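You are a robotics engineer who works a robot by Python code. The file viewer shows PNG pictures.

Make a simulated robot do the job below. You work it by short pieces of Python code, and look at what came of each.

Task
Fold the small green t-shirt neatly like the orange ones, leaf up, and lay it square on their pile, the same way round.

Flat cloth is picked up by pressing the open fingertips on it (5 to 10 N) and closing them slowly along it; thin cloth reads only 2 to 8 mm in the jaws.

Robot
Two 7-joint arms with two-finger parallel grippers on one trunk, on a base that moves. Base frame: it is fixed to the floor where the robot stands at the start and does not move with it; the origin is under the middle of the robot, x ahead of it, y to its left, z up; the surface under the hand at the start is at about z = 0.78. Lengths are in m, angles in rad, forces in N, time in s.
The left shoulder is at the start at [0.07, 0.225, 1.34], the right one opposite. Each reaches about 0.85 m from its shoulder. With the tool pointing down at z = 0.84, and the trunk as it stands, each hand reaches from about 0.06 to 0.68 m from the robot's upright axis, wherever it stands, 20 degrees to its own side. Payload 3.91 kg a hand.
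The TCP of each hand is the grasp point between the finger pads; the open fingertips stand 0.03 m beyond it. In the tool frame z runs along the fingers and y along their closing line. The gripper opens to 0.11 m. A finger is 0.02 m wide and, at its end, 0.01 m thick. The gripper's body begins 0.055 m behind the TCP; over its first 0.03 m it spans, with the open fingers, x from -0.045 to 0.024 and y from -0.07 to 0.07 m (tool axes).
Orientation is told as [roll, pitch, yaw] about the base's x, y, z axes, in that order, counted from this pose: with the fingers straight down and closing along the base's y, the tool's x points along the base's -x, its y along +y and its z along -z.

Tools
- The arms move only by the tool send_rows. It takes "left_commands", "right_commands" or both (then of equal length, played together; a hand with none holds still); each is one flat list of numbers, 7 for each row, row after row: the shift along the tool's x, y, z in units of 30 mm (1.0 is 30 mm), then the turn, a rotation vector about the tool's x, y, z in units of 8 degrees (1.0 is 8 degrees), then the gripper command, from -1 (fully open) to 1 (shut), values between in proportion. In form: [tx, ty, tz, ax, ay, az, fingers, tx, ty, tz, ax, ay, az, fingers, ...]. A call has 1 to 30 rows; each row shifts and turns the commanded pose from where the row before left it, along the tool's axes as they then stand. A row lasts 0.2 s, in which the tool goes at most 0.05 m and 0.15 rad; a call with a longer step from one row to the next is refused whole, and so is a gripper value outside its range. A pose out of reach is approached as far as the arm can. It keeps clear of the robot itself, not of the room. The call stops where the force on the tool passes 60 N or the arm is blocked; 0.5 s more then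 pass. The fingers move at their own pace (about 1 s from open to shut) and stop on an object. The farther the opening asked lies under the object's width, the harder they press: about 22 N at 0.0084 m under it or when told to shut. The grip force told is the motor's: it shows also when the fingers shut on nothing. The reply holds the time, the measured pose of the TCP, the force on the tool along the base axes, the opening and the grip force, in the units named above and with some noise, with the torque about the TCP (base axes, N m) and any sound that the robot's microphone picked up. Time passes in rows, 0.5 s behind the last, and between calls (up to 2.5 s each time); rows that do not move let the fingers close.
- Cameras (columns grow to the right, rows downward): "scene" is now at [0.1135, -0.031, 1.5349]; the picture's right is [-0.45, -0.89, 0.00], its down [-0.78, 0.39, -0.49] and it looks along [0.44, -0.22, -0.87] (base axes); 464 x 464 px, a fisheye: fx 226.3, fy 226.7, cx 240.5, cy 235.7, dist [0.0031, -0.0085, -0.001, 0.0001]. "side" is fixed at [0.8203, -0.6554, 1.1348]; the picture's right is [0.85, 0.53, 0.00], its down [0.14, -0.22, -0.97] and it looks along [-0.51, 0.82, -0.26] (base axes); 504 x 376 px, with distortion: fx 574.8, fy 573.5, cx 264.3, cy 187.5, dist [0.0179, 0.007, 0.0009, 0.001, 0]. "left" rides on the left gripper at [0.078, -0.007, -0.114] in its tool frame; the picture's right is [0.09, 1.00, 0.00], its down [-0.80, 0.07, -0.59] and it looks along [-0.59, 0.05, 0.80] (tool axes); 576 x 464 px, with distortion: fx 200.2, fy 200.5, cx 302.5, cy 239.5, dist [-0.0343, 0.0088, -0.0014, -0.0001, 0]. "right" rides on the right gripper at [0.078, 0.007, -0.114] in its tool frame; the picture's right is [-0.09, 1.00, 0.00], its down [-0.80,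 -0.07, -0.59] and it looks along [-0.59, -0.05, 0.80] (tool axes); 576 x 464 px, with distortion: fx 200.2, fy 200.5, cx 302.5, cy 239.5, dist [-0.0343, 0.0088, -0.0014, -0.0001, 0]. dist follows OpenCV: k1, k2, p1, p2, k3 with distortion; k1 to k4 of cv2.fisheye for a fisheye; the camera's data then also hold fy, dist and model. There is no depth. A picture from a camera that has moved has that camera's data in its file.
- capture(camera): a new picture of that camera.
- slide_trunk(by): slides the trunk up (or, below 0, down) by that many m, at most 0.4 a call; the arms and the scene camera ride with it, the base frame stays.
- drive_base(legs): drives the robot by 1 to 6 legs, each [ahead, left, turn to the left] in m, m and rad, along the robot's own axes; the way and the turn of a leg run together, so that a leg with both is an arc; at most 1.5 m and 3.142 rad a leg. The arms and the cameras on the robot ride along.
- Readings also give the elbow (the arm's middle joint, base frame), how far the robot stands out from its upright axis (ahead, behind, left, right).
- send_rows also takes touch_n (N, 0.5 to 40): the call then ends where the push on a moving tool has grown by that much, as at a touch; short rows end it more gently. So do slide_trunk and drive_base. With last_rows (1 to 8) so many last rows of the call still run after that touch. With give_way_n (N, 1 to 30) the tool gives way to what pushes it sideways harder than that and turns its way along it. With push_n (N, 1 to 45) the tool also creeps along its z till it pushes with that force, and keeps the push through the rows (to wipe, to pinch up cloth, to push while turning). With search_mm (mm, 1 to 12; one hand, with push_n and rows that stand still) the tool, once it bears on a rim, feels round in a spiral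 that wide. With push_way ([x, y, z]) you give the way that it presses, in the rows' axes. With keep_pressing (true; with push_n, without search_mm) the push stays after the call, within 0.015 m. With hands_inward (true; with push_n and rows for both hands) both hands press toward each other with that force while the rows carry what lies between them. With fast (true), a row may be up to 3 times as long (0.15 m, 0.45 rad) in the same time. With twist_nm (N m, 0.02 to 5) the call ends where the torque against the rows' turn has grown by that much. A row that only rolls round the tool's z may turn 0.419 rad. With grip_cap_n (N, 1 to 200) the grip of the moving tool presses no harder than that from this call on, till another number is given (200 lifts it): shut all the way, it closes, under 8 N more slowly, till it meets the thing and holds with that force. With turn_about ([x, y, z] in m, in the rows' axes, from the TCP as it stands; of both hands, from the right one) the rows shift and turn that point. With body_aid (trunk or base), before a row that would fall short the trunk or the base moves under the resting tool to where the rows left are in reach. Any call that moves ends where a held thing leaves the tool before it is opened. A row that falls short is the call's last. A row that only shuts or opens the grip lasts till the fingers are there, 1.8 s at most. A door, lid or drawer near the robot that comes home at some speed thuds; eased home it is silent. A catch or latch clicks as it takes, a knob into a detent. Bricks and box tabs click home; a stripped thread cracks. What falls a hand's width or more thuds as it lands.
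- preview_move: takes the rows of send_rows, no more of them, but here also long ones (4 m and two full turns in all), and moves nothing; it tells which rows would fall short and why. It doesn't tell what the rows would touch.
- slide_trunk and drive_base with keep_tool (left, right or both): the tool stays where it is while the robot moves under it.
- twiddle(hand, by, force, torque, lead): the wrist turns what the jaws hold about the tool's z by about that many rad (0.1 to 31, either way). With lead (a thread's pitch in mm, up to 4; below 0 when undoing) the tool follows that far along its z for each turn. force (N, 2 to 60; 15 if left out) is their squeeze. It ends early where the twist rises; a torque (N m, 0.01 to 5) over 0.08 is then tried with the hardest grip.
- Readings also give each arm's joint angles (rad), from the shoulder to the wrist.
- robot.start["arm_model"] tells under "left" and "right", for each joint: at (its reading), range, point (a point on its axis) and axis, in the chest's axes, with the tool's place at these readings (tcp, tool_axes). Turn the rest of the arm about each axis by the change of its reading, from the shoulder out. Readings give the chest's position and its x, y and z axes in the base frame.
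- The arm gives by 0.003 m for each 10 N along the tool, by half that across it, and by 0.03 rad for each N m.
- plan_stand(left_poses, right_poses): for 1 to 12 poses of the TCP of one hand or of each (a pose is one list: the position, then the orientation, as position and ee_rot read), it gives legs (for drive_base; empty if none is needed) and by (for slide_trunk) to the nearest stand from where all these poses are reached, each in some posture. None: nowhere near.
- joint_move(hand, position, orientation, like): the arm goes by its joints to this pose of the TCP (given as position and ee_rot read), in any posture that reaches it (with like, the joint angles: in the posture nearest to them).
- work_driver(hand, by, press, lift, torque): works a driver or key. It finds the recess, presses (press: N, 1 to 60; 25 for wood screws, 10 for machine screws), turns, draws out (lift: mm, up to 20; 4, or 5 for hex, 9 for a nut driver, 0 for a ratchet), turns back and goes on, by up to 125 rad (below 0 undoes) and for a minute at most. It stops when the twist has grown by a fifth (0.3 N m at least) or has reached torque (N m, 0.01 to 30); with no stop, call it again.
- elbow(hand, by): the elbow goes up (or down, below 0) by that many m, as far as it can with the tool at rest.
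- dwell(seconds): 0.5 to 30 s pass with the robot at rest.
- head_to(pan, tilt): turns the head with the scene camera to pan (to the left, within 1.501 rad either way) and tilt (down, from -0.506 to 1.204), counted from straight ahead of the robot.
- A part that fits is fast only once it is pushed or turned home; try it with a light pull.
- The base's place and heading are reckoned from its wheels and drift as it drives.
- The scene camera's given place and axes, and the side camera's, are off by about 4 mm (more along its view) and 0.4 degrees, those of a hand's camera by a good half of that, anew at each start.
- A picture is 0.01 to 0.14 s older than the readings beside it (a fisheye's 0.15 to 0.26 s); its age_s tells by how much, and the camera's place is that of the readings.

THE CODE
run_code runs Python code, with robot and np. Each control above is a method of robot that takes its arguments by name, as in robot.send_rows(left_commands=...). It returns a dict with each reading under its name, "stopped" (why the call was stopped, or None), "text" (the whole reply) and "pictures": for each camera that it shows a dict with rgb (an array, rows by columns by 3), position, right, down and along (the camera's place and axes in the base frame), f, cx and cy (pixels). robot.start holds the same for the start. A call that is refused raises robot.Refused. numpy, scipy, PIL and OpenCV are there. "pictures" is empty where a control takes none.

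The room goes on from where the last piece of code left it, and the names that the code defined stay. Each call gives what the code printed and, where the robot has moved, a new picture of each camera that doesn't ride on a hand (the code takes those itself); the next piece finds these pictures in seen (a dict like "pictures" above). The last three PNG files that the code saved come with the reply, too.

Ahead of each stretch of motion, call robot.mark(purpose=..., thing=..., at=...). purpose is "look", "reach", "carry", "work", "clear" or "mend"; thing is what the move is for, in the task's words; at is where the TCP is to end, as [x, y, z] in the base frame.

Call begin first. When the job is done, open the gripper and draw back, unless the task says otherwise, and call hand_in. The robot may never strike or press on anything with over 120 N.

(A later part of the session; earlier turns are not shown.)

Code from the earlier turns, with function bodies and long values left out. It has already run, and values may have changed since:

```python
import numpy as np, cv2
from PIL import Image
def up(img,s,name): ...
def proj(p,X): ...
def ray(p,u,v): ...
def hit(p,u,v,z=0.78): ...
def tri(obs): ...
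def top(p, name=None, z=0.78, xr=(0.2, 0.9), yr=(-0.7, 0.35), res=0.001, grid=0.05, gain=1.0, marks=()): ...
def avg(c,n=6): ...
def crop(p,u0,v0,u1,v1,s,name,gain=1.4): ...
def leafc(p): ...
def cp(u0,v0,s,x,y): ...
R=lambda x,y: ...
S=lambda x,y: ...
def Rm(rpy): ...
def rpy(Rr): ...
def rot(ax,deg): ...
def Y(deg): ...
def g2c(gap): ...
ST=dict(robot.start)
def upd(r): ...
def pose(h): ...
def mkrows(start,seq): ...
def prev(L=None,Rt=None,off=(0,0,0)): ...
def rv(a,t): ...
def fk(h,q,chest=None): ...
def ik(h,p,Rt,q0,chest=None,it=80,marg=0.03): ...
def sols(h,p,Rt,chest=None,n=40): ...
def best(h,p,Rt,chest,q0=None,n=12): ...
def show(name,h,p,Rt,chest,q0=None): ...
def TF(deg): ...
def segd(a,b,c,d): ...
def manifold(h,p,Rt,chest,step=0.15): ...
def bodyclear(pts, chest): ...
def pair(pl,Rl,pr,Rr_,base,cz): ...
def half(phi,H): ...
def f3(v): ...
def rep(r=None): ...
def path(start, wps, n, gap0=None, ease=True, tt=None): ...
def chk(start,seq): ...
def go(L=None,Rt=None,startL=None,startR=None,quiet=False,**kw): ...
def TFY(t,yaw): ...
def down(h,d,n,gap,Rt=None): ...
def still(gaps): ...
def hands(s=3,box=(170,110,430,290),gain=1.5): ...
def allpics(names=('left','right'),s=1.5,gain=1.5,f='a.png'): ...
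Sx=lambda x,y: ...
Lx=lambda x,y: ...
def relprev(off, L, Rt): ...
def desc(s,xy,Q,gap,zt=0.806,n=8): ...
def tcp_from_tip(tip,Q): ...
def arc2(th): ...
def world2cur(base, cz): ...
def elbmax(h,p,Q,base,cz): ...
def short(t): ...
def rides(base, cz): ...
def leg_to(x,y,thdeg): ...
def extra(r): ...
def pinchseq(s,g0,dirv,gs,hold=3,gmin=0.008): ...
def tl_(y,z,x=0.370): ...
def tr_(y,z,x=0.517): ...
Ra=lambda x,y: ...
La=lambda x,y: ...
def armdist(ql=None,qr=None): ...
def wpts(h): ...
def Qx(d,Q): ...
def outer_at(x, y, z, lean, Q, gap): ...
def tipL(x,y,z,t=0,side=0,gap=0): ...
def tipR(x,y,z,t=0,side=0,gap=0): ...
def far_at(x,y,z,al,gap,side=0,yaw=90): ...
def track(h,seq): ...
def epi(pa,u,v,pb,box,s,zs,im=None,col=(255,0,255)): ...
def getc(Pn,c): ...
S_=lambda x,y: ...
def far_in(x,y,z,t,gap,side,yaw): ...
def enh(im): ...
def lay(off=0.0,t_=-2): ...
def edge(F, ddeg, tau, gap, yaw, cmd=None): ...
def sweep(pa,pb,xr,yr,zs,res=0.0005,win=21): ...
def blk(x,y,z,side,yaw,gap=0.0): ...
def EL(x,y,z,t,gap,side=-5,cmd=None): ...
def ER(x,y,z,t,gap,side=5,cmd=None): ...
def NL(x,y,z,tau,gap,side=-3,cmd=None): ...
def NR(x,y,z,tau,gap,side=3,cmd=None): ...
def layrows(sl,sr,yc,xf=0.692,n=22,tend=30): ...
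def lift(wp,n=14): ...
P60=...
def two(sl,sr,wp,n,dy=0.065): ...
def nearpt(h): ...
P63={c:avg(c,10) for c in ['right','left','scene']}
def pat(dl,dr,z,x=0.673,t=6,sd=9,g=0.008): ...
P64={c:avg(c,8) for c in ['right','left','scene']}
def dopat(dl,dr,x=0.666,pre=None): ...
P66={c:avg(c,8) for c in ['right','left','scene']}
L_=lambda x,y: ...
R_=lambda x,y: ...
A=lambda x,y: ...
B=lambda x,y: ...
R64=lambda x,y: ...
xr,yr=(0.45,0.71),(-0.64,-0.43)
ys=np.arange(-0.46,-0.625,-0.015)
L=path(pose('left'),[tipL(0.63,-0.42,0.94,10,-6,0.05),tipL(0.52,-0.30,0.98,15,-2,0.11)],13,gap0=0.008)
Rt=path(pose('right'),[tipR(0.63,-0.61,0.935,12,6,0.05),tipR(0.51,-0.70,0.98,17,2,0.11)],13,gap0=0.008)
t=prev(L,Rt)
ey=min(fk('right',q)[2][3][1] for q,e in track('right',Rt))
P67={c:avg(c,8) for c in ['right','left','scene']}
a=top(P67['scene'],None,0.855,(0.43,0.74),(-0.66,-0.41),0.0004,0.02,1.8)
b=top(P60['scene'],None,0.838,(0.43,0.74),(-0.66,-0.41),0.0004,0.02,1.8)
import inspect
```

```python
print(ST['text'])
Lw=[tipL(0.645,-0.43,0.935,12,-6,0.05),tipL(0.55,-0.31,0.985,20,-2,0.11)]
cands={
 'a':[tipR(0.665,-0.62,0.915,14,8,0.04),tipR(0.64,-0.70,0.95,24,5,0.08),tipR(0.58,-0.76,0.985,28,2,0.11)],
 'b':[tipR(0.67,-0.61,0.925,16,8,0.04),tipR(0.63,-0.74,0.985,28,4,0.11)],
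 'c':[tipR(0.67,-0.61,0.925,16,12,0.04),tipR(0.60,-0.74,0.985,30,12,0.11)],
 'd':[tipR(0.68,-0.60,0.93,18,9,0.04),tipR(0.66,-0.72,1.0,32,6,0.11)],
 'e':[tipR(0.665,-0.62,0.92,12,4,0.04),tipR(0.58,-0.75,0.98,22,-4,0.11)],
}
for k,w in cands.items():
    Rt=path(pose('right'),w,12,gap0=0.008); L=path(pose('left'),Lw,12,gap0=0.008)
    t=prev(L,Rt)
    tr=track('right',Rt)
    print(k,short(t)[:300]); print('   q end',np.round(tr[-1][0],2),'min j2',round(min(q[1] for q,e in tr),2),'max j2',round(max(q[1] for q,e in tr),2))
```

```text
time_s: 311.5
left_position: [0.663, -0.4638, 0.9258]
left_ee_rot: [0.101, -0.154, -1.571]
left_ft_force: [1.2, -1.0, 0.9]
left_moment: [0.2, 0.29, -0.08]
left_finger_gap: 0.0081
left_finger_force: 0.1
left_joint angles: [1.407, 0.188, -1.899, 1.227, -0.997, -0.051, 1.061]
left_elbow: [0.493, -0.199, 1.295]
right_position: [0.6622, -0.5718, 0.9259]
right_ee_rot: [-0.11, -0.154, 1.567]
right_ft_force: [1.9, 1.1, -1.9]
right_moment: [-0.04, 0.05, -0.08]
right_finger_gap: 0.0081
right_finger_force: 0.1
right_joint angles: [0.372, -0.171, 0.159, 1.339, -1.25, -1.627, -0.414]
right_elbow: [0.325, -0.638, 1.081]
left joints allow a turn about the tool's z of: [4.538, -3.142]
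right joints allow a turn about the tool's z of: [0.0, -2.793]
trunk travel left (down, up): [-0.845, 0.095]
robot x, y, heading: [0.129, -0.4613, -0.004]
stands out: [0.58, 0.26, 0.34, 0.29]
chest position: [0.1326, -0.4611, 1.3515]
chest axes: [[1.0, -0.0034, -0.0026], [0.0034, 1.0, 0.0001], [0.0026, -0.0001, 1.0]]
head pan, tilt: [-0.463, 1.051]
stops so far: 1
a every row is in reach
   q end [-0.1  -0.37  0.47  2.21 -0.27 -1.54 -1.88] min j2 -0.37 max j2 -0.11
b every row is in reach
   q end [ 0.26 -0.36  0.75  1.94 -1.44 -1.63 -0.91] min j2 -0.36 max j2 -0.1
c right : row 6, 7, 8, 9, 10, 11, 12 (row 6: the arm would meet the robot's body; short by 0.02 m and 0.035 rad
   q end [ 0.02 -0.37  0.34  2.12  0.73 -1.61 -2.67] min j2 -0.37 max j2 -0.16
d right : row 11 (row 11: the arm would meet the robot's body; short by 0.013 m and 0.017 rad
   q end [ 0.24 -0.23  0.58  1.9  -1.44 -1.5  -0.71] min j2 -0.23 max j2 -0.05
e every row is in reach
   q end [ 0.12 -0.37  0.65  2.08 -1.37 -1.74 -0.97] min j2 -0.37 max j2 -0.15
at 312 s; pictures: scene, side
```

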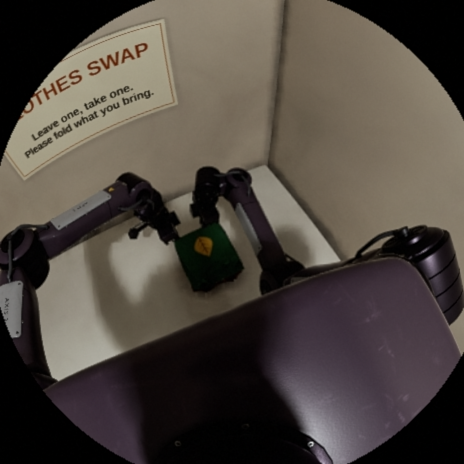

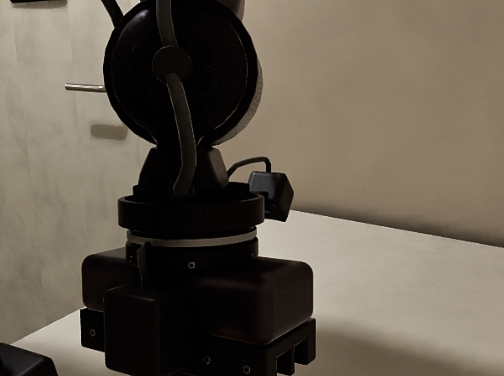

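```python
bx,by,bt=ST['robot x, y, heading']; B=rot([0,0,1],np.degrees(bt)); c=np.array(ST['chest position'])
cands['f']=[tipR(0.667,-0.61,0.922,14,7,0.04),tipR(0.62,-0.73,0.975,25,1,0.11)]
for k in 'bef':
    Rt=path(pose('right'),cands[k],12,gap0=0.008)
    print(k,short(prev(L,Rt))[:200])
    tr=track('right',Rt)
    for (q,e),(p,Q,g) in zip(tr,Rt):
        el=B@np.array(fk('right',q)[2][3])+c
        print('  ',np.round(p,3),'q',np.round(q,2),'elbow',np.round(el,3),round(g,3))
tr=track('left',L)
for (q,e),(p,Q,g) in zip(tr,L):
    el=B@np.array(fk('left',q)[2][3])+c
    print('L ',np.round(p,3),'q',np.round(q,2),'elbow',np.round(el,3),round(g,3))
```

```text
b every row is in reach
   [ 0.662 -0.576  0.929] q [ 0.37 -0.17  0.16  1.35 -1.26 -1.62 -0.42] elbow [ 0.455 -1.101  2.432] 0.012
   [ 0.662 -0.585  0.936] q [ 0.35 -0.16  0.17  1.41 -1.27 -1.61 -0.41] elbow [ 0.45  -1.104  2.429] 0.019
   [ 0.662 -0.599  0.945] q [ 0.32 -0.13  0.17  1.48 -1.29 -1.58 -0.41] elbow [ 0.442 -1.111  2.425] 0.03
   [ 0.662 -0.615  0.954] q [ 0.29 -0.1   0.18  1.55 -1.31 -1.54 -0.4 ] elbow [ 0.434 -1.12   2.421] 0.04
   [ 0.66  -0.631  0.963] q [ 0.28 -0.11  0.23  1.59 -1.35 -1.55 -0.42] elbow [ 0.431 -1.118  2.42 ] 0.05
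   [ 0.657 -0.647  0.971] q [ 0.27 -0.13  0.29  1.64 -1.39 -1.57 -0.45] elbow [ 0.427 -1.114  2.419] 0.06
   [ 0.651 -0.665  0.98 ] q [ 0.26 -0.16  0.36  1.7  -1.43 -1.58 -0.48] elbow [ 0.424 -1.106  2.419] 0.07
   [ 0.644 -0.683  0.988] q [ 0.24 -0.2   0.44  1.76 -1.44 -1.6  -0.57] elbow [ 0.419 -1.096  2.419] 0.08
   [ 0.636 -0.702  0.996] q [ 0.24 -0.25  0.53  1.82 -1.44 -1.61 -0.67] elbow [ 0.415 -1.084  2.42 ] 0.09
   [ 0.626 -0.721  1.004] q [ 0.24 -0.3   0.63  1.89 -1.44 -1.62 -0.78] elbow [ 0.415 -1.07   2.423] 0.1
   [ 0.62  -0.735  1.009] q [ 0.25 -0.34  0.71  1.92 -1.44 -1.62 -0.87] elbow [ 0.417 -1.06   2.427] 0.107
   [ 0.616 -0.742  1.011] q [ 0.26 -0.36  0.75  1.94 -1.44 -1.63 -0.91] elbow [ 0.419 -1.054  2.429] 0.11
e every row is in reach
   [ 0.662 -0.578  0.929] q [ 0.37 -0.17  0.17  1.35 -1.26 -1.63 -0.42] elbow [ 0.456 -1.101  2.433] 0.012
   [ 0.662 -0.59   0.935] q [ 0.36 -0.16  0.18  1.39 -1.28 -1.65 -0.42] elbow [ 0.453 -1.103  2.431] 0.02
   [ 0.66  -0.609  0.943] q [ 0.34 -0.15  0.2   1.45 -1.3  -1.66 -0.43] elbow [ 0.447 -1.106  2.428] 0.031
   [ 0.658 -0.627  0.951] q [ 0.32 -0.15  0.23  1.51 -1.33 -1.68 -0.44] elbow [ 0.442 -1.108  2.425] 0.043
   [ 0.654 -0.645  0.96 ] q [ 0.3  -0.16  0.28  1.57 -1.36 -1.71 -0.48] elbow [ 0.438 -1.104  2.424] 0.052
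   [ 0.646 -0.662  0.968] q [ 0.28 -0.19  0.34  1.63 -1.39 -1.74 -0.53] elbow [ 0.431 -1.097  2.423] 0.062
   [ 0.635 -0.68   0.976] q [ 0.26 -0.23  0.41  1.71 -1.42 -1.76 -0.58] elbow [ 0.424 -1.088  2.422] 0.071
   [ 0.622 -0.697  0.984] q [ 0.23 -0.26  0.48  1.8  -1.44 -1.78 -0.65] elbow [ 0.415 -1.078  2.422] 0.081
   [ 0.606 -0.714  0.992] q [ 0.2  -0.3   0.54  1.89 -1.44 -1.78 -0.74] elbow [ 0.405 -1.068  2.421] 0.091
   [ 0.588 -0.731  1.   ] q [ 0.17 -0.35  0.61  1.98 -1.44 -1.78 -0.84] elbow [ 0.396 -1.057  2.422] 0.1
   [ 0.575 -0.743  1.005] q [ 0.15 -0.37  0.65  2.04 -1.42 -1.76 -0.91] elbow [ 0.389 -1.05   2.423] 0.107
   [ 0.569 -0.748  1.008] q [ 0.12 -0.37  0.65  2.08 -1.37 -1.74 -0.97] elbow [ 0.381 -1.05   2.421] 0.11
f every row is in reach
   [ 0.662 -0.576  0.929] q [ 0.37 -0.17  0.17  1.35 -1.26 -1.63 -0.42] elbow [ 0.456 -1.101  2.432] 0.012
   [ 0.662 -0.586  0.935] q [ 0.35 -0.16  0.18  1.4  -1.27 -1.62 -0.42] elbow [ 0.451 -1.103  2.43 ] 0.019
   [ 0.661 -0.6    0.944] q [ 0.33 -0.15  0.19  1.46 -1.3  -1.61 -0.42] elbow [ 0.444 -1.106  2.426] 0.03
   [ 0.66  -0.615  0.952] q [ 0.3  -0.14  0.21  1.53 -1.32 -1.6  -0.42] elbow [ 0.438 -1.111  2.423] 0.041
   [ 0.657 -0.631  0.96 ] q [ 0.29 -0.15  0.25  1.58 -1.35 -1.62 -0.44] elbow [ 0.434 -1.109  2.422] 0.051
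   [ 0.652 -0.646  0.967] q [ 0.28 -0.16  0.3   1.63 -1.39 -1.63 -0.47] elbow [ 0.429 -1.105  2.421] 0.061
   [ 0.646 -0.662  0.975] q [ 0.26 -0.19  0.36  1.69 -1.42 -1.65 -0.51] elbow [ 0.424 -1.099  2.42 ] 0.071
   [ 0.638 -0.679  0.982] q [ 0.24 -0.21  0.42  1.75 -1.44 -1.66 -0.56] elbow [ 0.418 -1.092  2.419] 0.08
   [ 0.629 -0.696  0.989] q [ 0.22 -0.24  0.48  1.82 -1.44 -1.67 -0.64] elbow [ 0.412 -1.085  2.419] 0.09
   [ 0.619 -0.713  0.996] q [ 0.2  -0.27  0.55  1.88 -1.44 -1.66 -0.72] elbow [ 0.406 -1.078  2.419] 0.1
   [ 0.611 -0.725  1.   ] q [ 0.19 -0.29  0.59  1.93 -1.44 -1.66 -0.78] elbow [ 0.402 -1.072  2.419] 0.107
   [ 0.607 -0.73   1.002] q [ 0.19 -0.3   0.62  1.95 -1.44 -1.65 -0.81] elbow [ 0.401 -1.069  2.42 ] 0.11
L  [ 0.661 -0.46   0.931] q [ 1.42  0.2  -1.9   1.25 -1.   -0.06  1.07] elbow [ 0.625 -0.656  2.65 ] 0.013
L  [ 0.656 -0.452  0.941] q [ 1.44  0.24 -1.89  1.33 -1.01 -0.1   1.1 ] elbow [ 0.624 -0.644  2.656] 0.022
L  [ 0.648 -0.439  0.954] q [ 1.47  0.3  -1.89  1.45 -1.03 -0.16  1.14] elbow [ 0.621 -0.627  2.666] 0.037
L  [ 0.638 -0.426  0.965] q [ 1.49  0.36 -1.89  1.55 -1.05 -0.22  1.18] elbow [ 0.618 -0.61   2.673] 0.051
L  [ 0.627 -0.411  0.974] q [ 1.52  0.42 -1.89  1.65 -1.06 -0.26  1.21] elbow [ 0.613 -0.593  2.68 ] 0.059
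L  [ 0.616 -0.396  0.983] q [ 1.54  0.48 -1.9   1.74 -1.08 -0.29  1.23] elbow [ 0.606 -0.577  2.686] 0.068
L  [ 0.603 -0.38   0.991] q [ 1.56  0.54 -1.9   1.83 -1.09 -0.33  1.26] elbow [ 0.598 -0.56   2.692] 0.076
L  [ 0.589 -0.364  0.999] q [ 1.58  0.61 -1.91  1.93 -1.11 -0.37  1.28] elbow [ 0.589 -0.543  2.697] 0.085
L  [ 0.573 -0.346  1.005] q [ 1.6   0.67 -1.93  2.02 -1.12 -0.41  1.3 ] elbow [ 0.578 -0.525  2.701] 0.093
L  [ 0.557 -0.328  1.01 ] q [ 1.61  0.75 -1.94  2.11 -1.13 -0.45  1.3 ] elbow [ 0.565 -0.508  2.704] 0.102
L  [ 0.546 -0.315  1.012] q [ 1.62  0.8  -1.96  2.17 -1.13 -0.48  1.3 ] elbow [ 0.554 -0.496  2.705] 0.107
L  [ 0.54  -0.309  1.013] q [ 1.63  0.83 -1.97  2.2  -1.13 -0.5   1.3 ] elbow [ 0.549 -0.489  2.706] 0.11
at 312 s; pictures: scene, side
```

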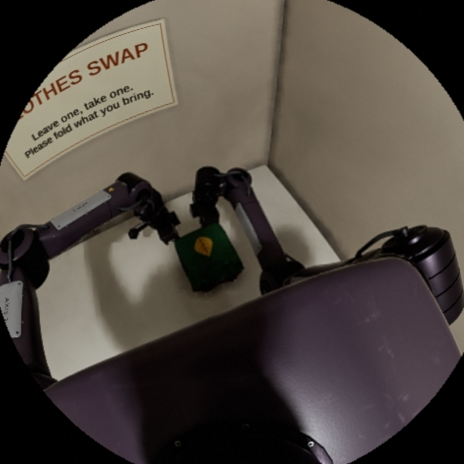

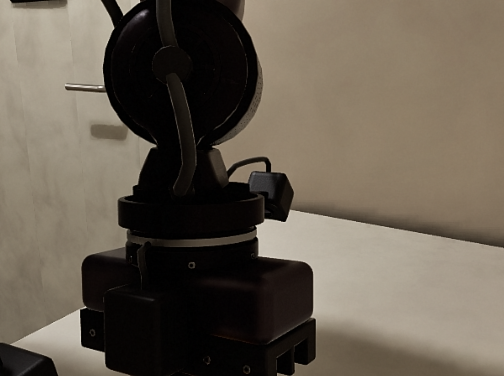

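```python
Rt=path(pose('right'),cands['f'],12,gap0=0.008); L=path(pose('left'),Lw,12,gap0=0.008)
t=prev(L,Rt); print(short(t))
assert 'every row' in t and 'short' not in t
robot.mark(purpose='clear',thing='green t-shirt',at=[float(v) for v in np.round(Rt[-1][0],3)])
r=go(L,Rt)
print(r['text'])
```

```text
every row is in reach
>> left joints allow a turn about the tool's z of: [4.363, -1.745] | right joints allow a turn about the tool's z of: [5.76, -0.175] | stops so far: 1
left [ 0.5406 -0.3085  1.0119] [ 20.1  -2.4 -90.1] F [1.5 1.  0.3] gap 0.1075 0.0 q [ 1.62  0.84 -1.97  2.2  -1.11 -0.51  1.28] elb [0.415, -0.026, 1.353]
right [ 0.6081 -0.7306  1.002 ] [-24.9  -1.3  90.2] F [-0.3  0.6 -4. ] gap 0.1098 0.1 q [-0.04 -0.18  0.31  2.06 -0.39 -1.56 -1.53] elb [0.205, -0.637, 1.054]
t 315.9 base [0.129, -0.4613, -0.004] chest [0.132, -0.4608, 1.3523] out [0.55, 0.26, 0.51, 0.37]
time_s: 315.9
left_position: [0.5406, -0.3085, 1.0119]
left_ee_rot: [0.351, -0.042, -1.572]
left_ft_force: [1.5, 1.0, 0.3]
left_moment: [-0.18, 0.3, -0.03]
left_finger_gap: 0.1075
left_finger_force: 0.0
left_joint angles: [1.621, 0.84, -1.974, 2.201, -1.11, -0.513, 1.283]
left_elbow: [0.415, -0.026, 1.353]
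right_position: [0.6081, -0.7306, 1.002]
right_ee_rot: [-0.435, -0.023, 1.574]
right_ft_force: [-0.3, 0.6, -4.0]
right_moment: [0.1, -0.39, -0.11]
right_finger_gap: 0.1098
right_finger_force: 0.1
right_joint angles: [-0.042, -0.185, 0.309, 2.059, -0.391, -1.555, -1.534]
right_elbow: [0.205, -0.637, 1.054]
left joints allow a turn about the tool's z of: [4.363, -1.745]
right joints allow a turn about the tool's z of: [5.76, -0.175]
trunk travel left (down, up): [-0.845, 0.095]
robot x, y, heading: [0.129, -0.4613, -0.004]
stands out: [0.55, 0.26, 0.51, 0.37]
chest position: [0.132, -0.4608, 1.3523]
chest axes: [[1.0, -0.0034, -0.0021], [0.0034, 1.0, -0.0001], [0.0021, 0.0001, 1.0]]
head pan, tilt: [-0.463, 1.051]
stops so far: 1
at 316 s; pictures: scene, side
```

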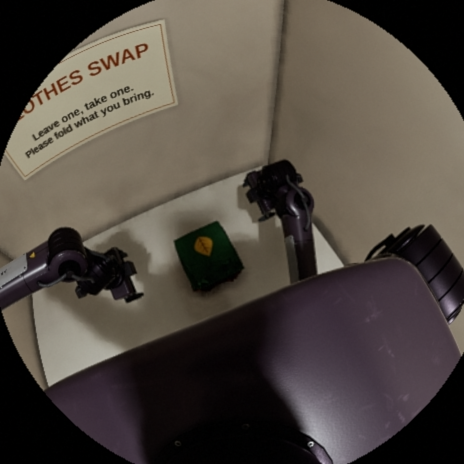

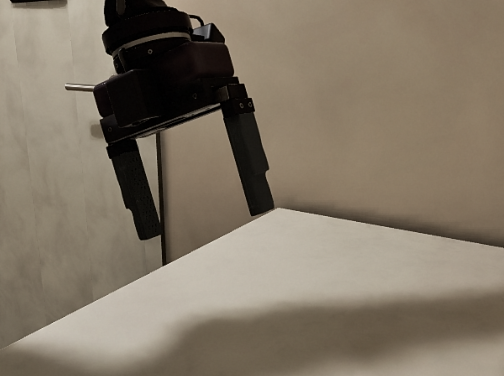

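```python
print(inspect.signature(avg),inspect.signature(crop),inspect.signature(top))
ps=avg('scene',6); pl=avg('left',4); pr=avg('right',4)
crop(ps,150,195,270,315,7,'fin_scene.png',2.0)
crop(pl,0,0,576,464,2,'fin_left.png',1.8)
crop(pr,0,0,576,464,2,'fin_right.png',1.8)
```

```text
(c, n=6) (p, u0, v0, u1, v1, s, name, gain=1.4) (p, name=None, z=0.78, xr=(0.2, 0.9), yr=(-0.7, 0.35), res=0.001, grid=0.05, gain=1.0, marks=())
at 316 s; pictures: fin_scene.png, fin_left.png, fin_right.png
```

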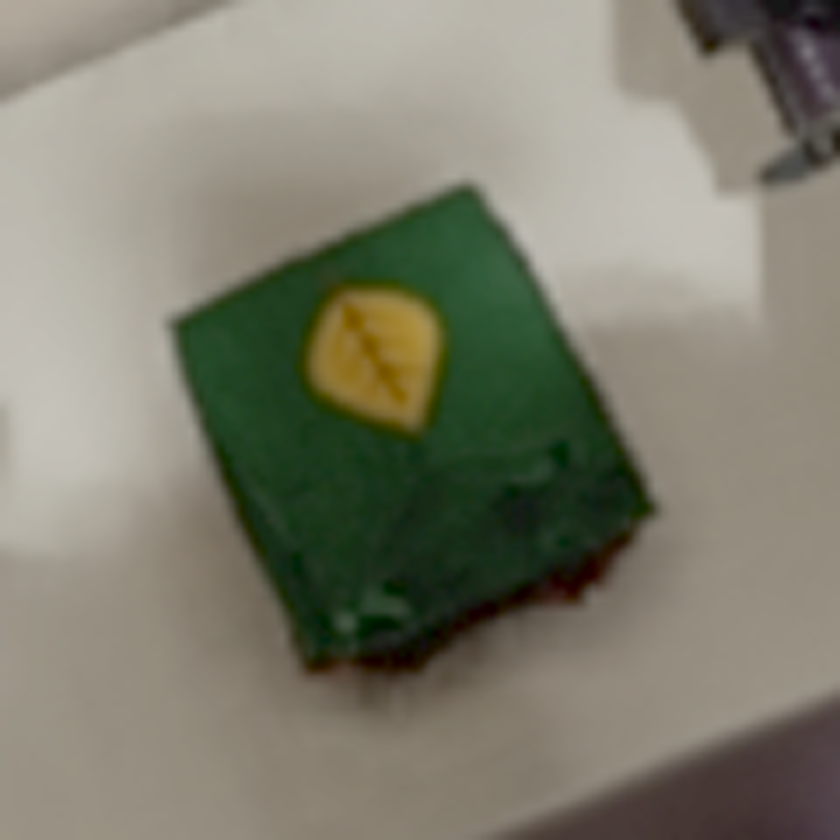

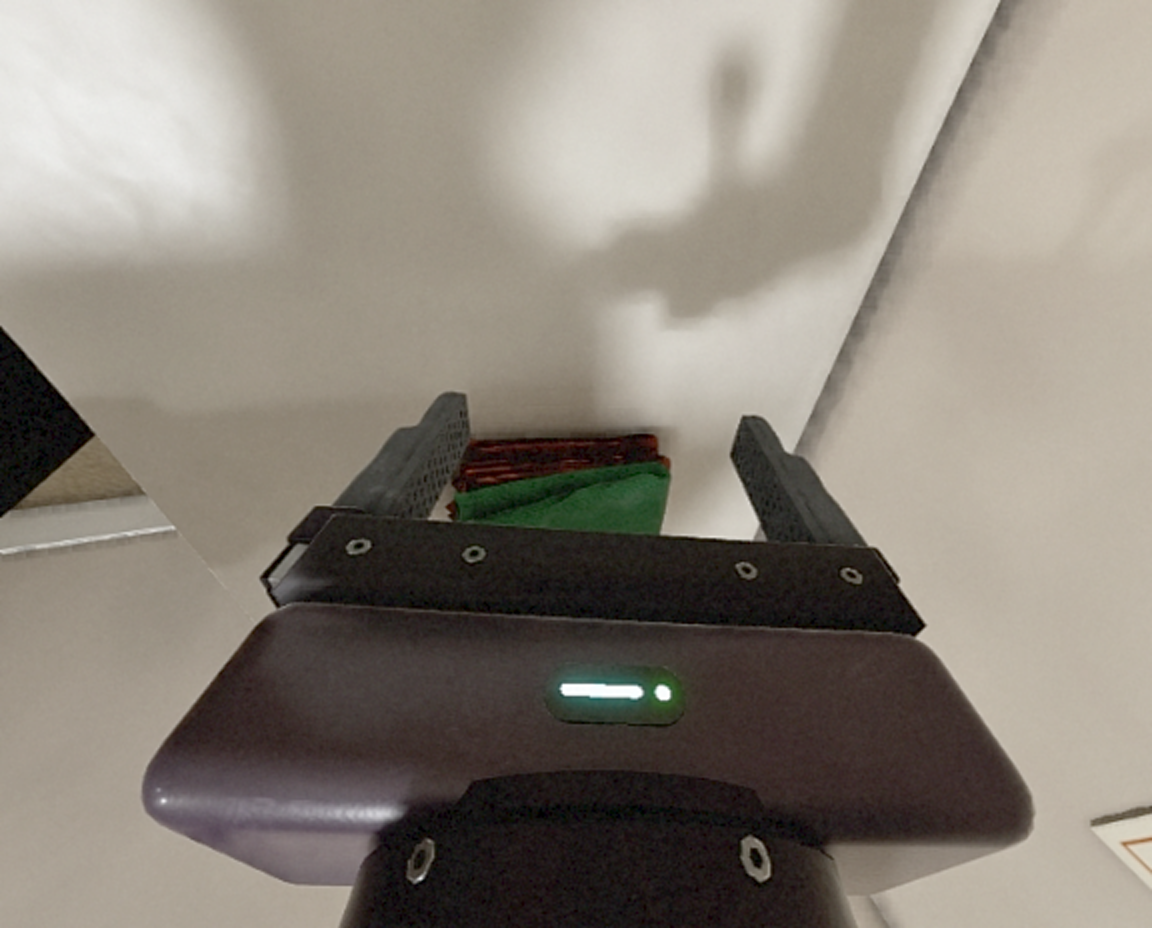

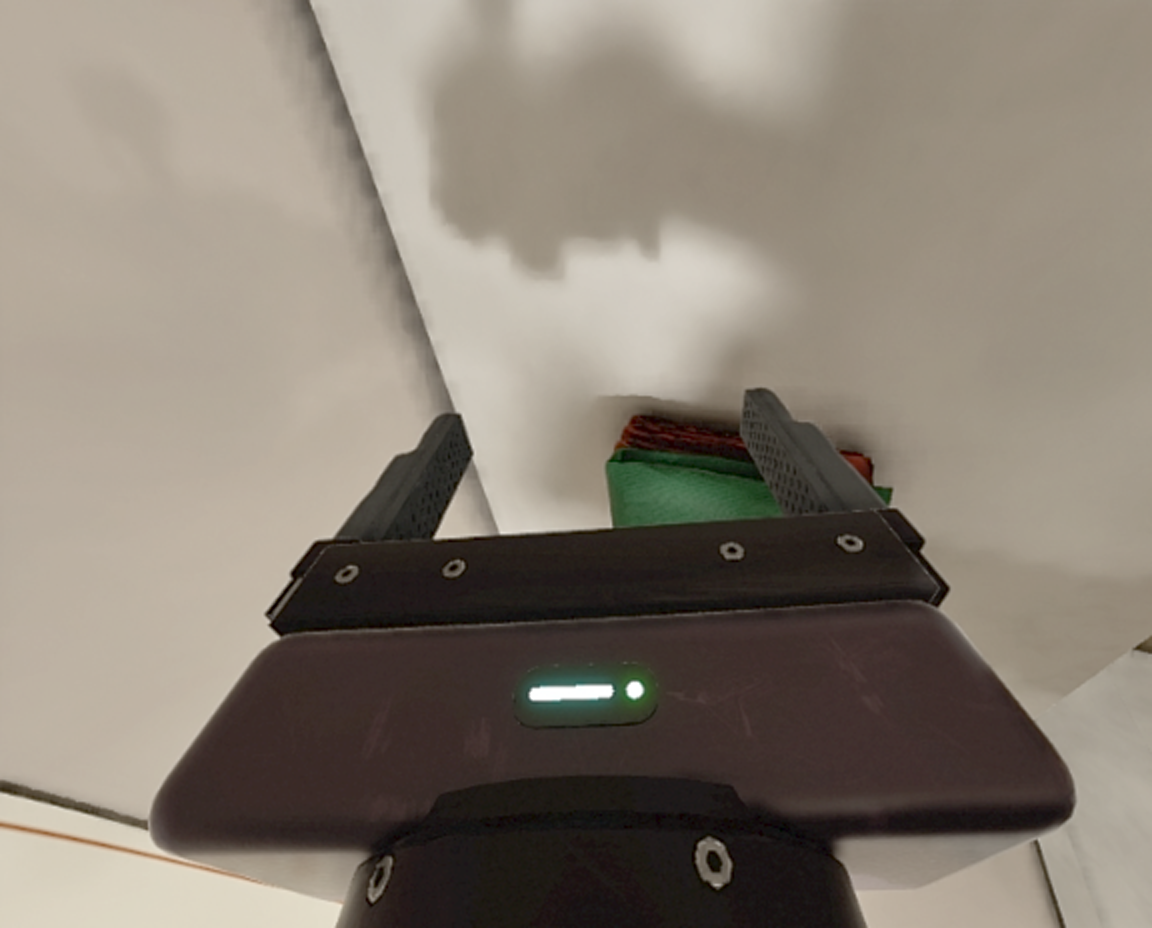

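Request:
hand_in()

```text
Handed in.
```

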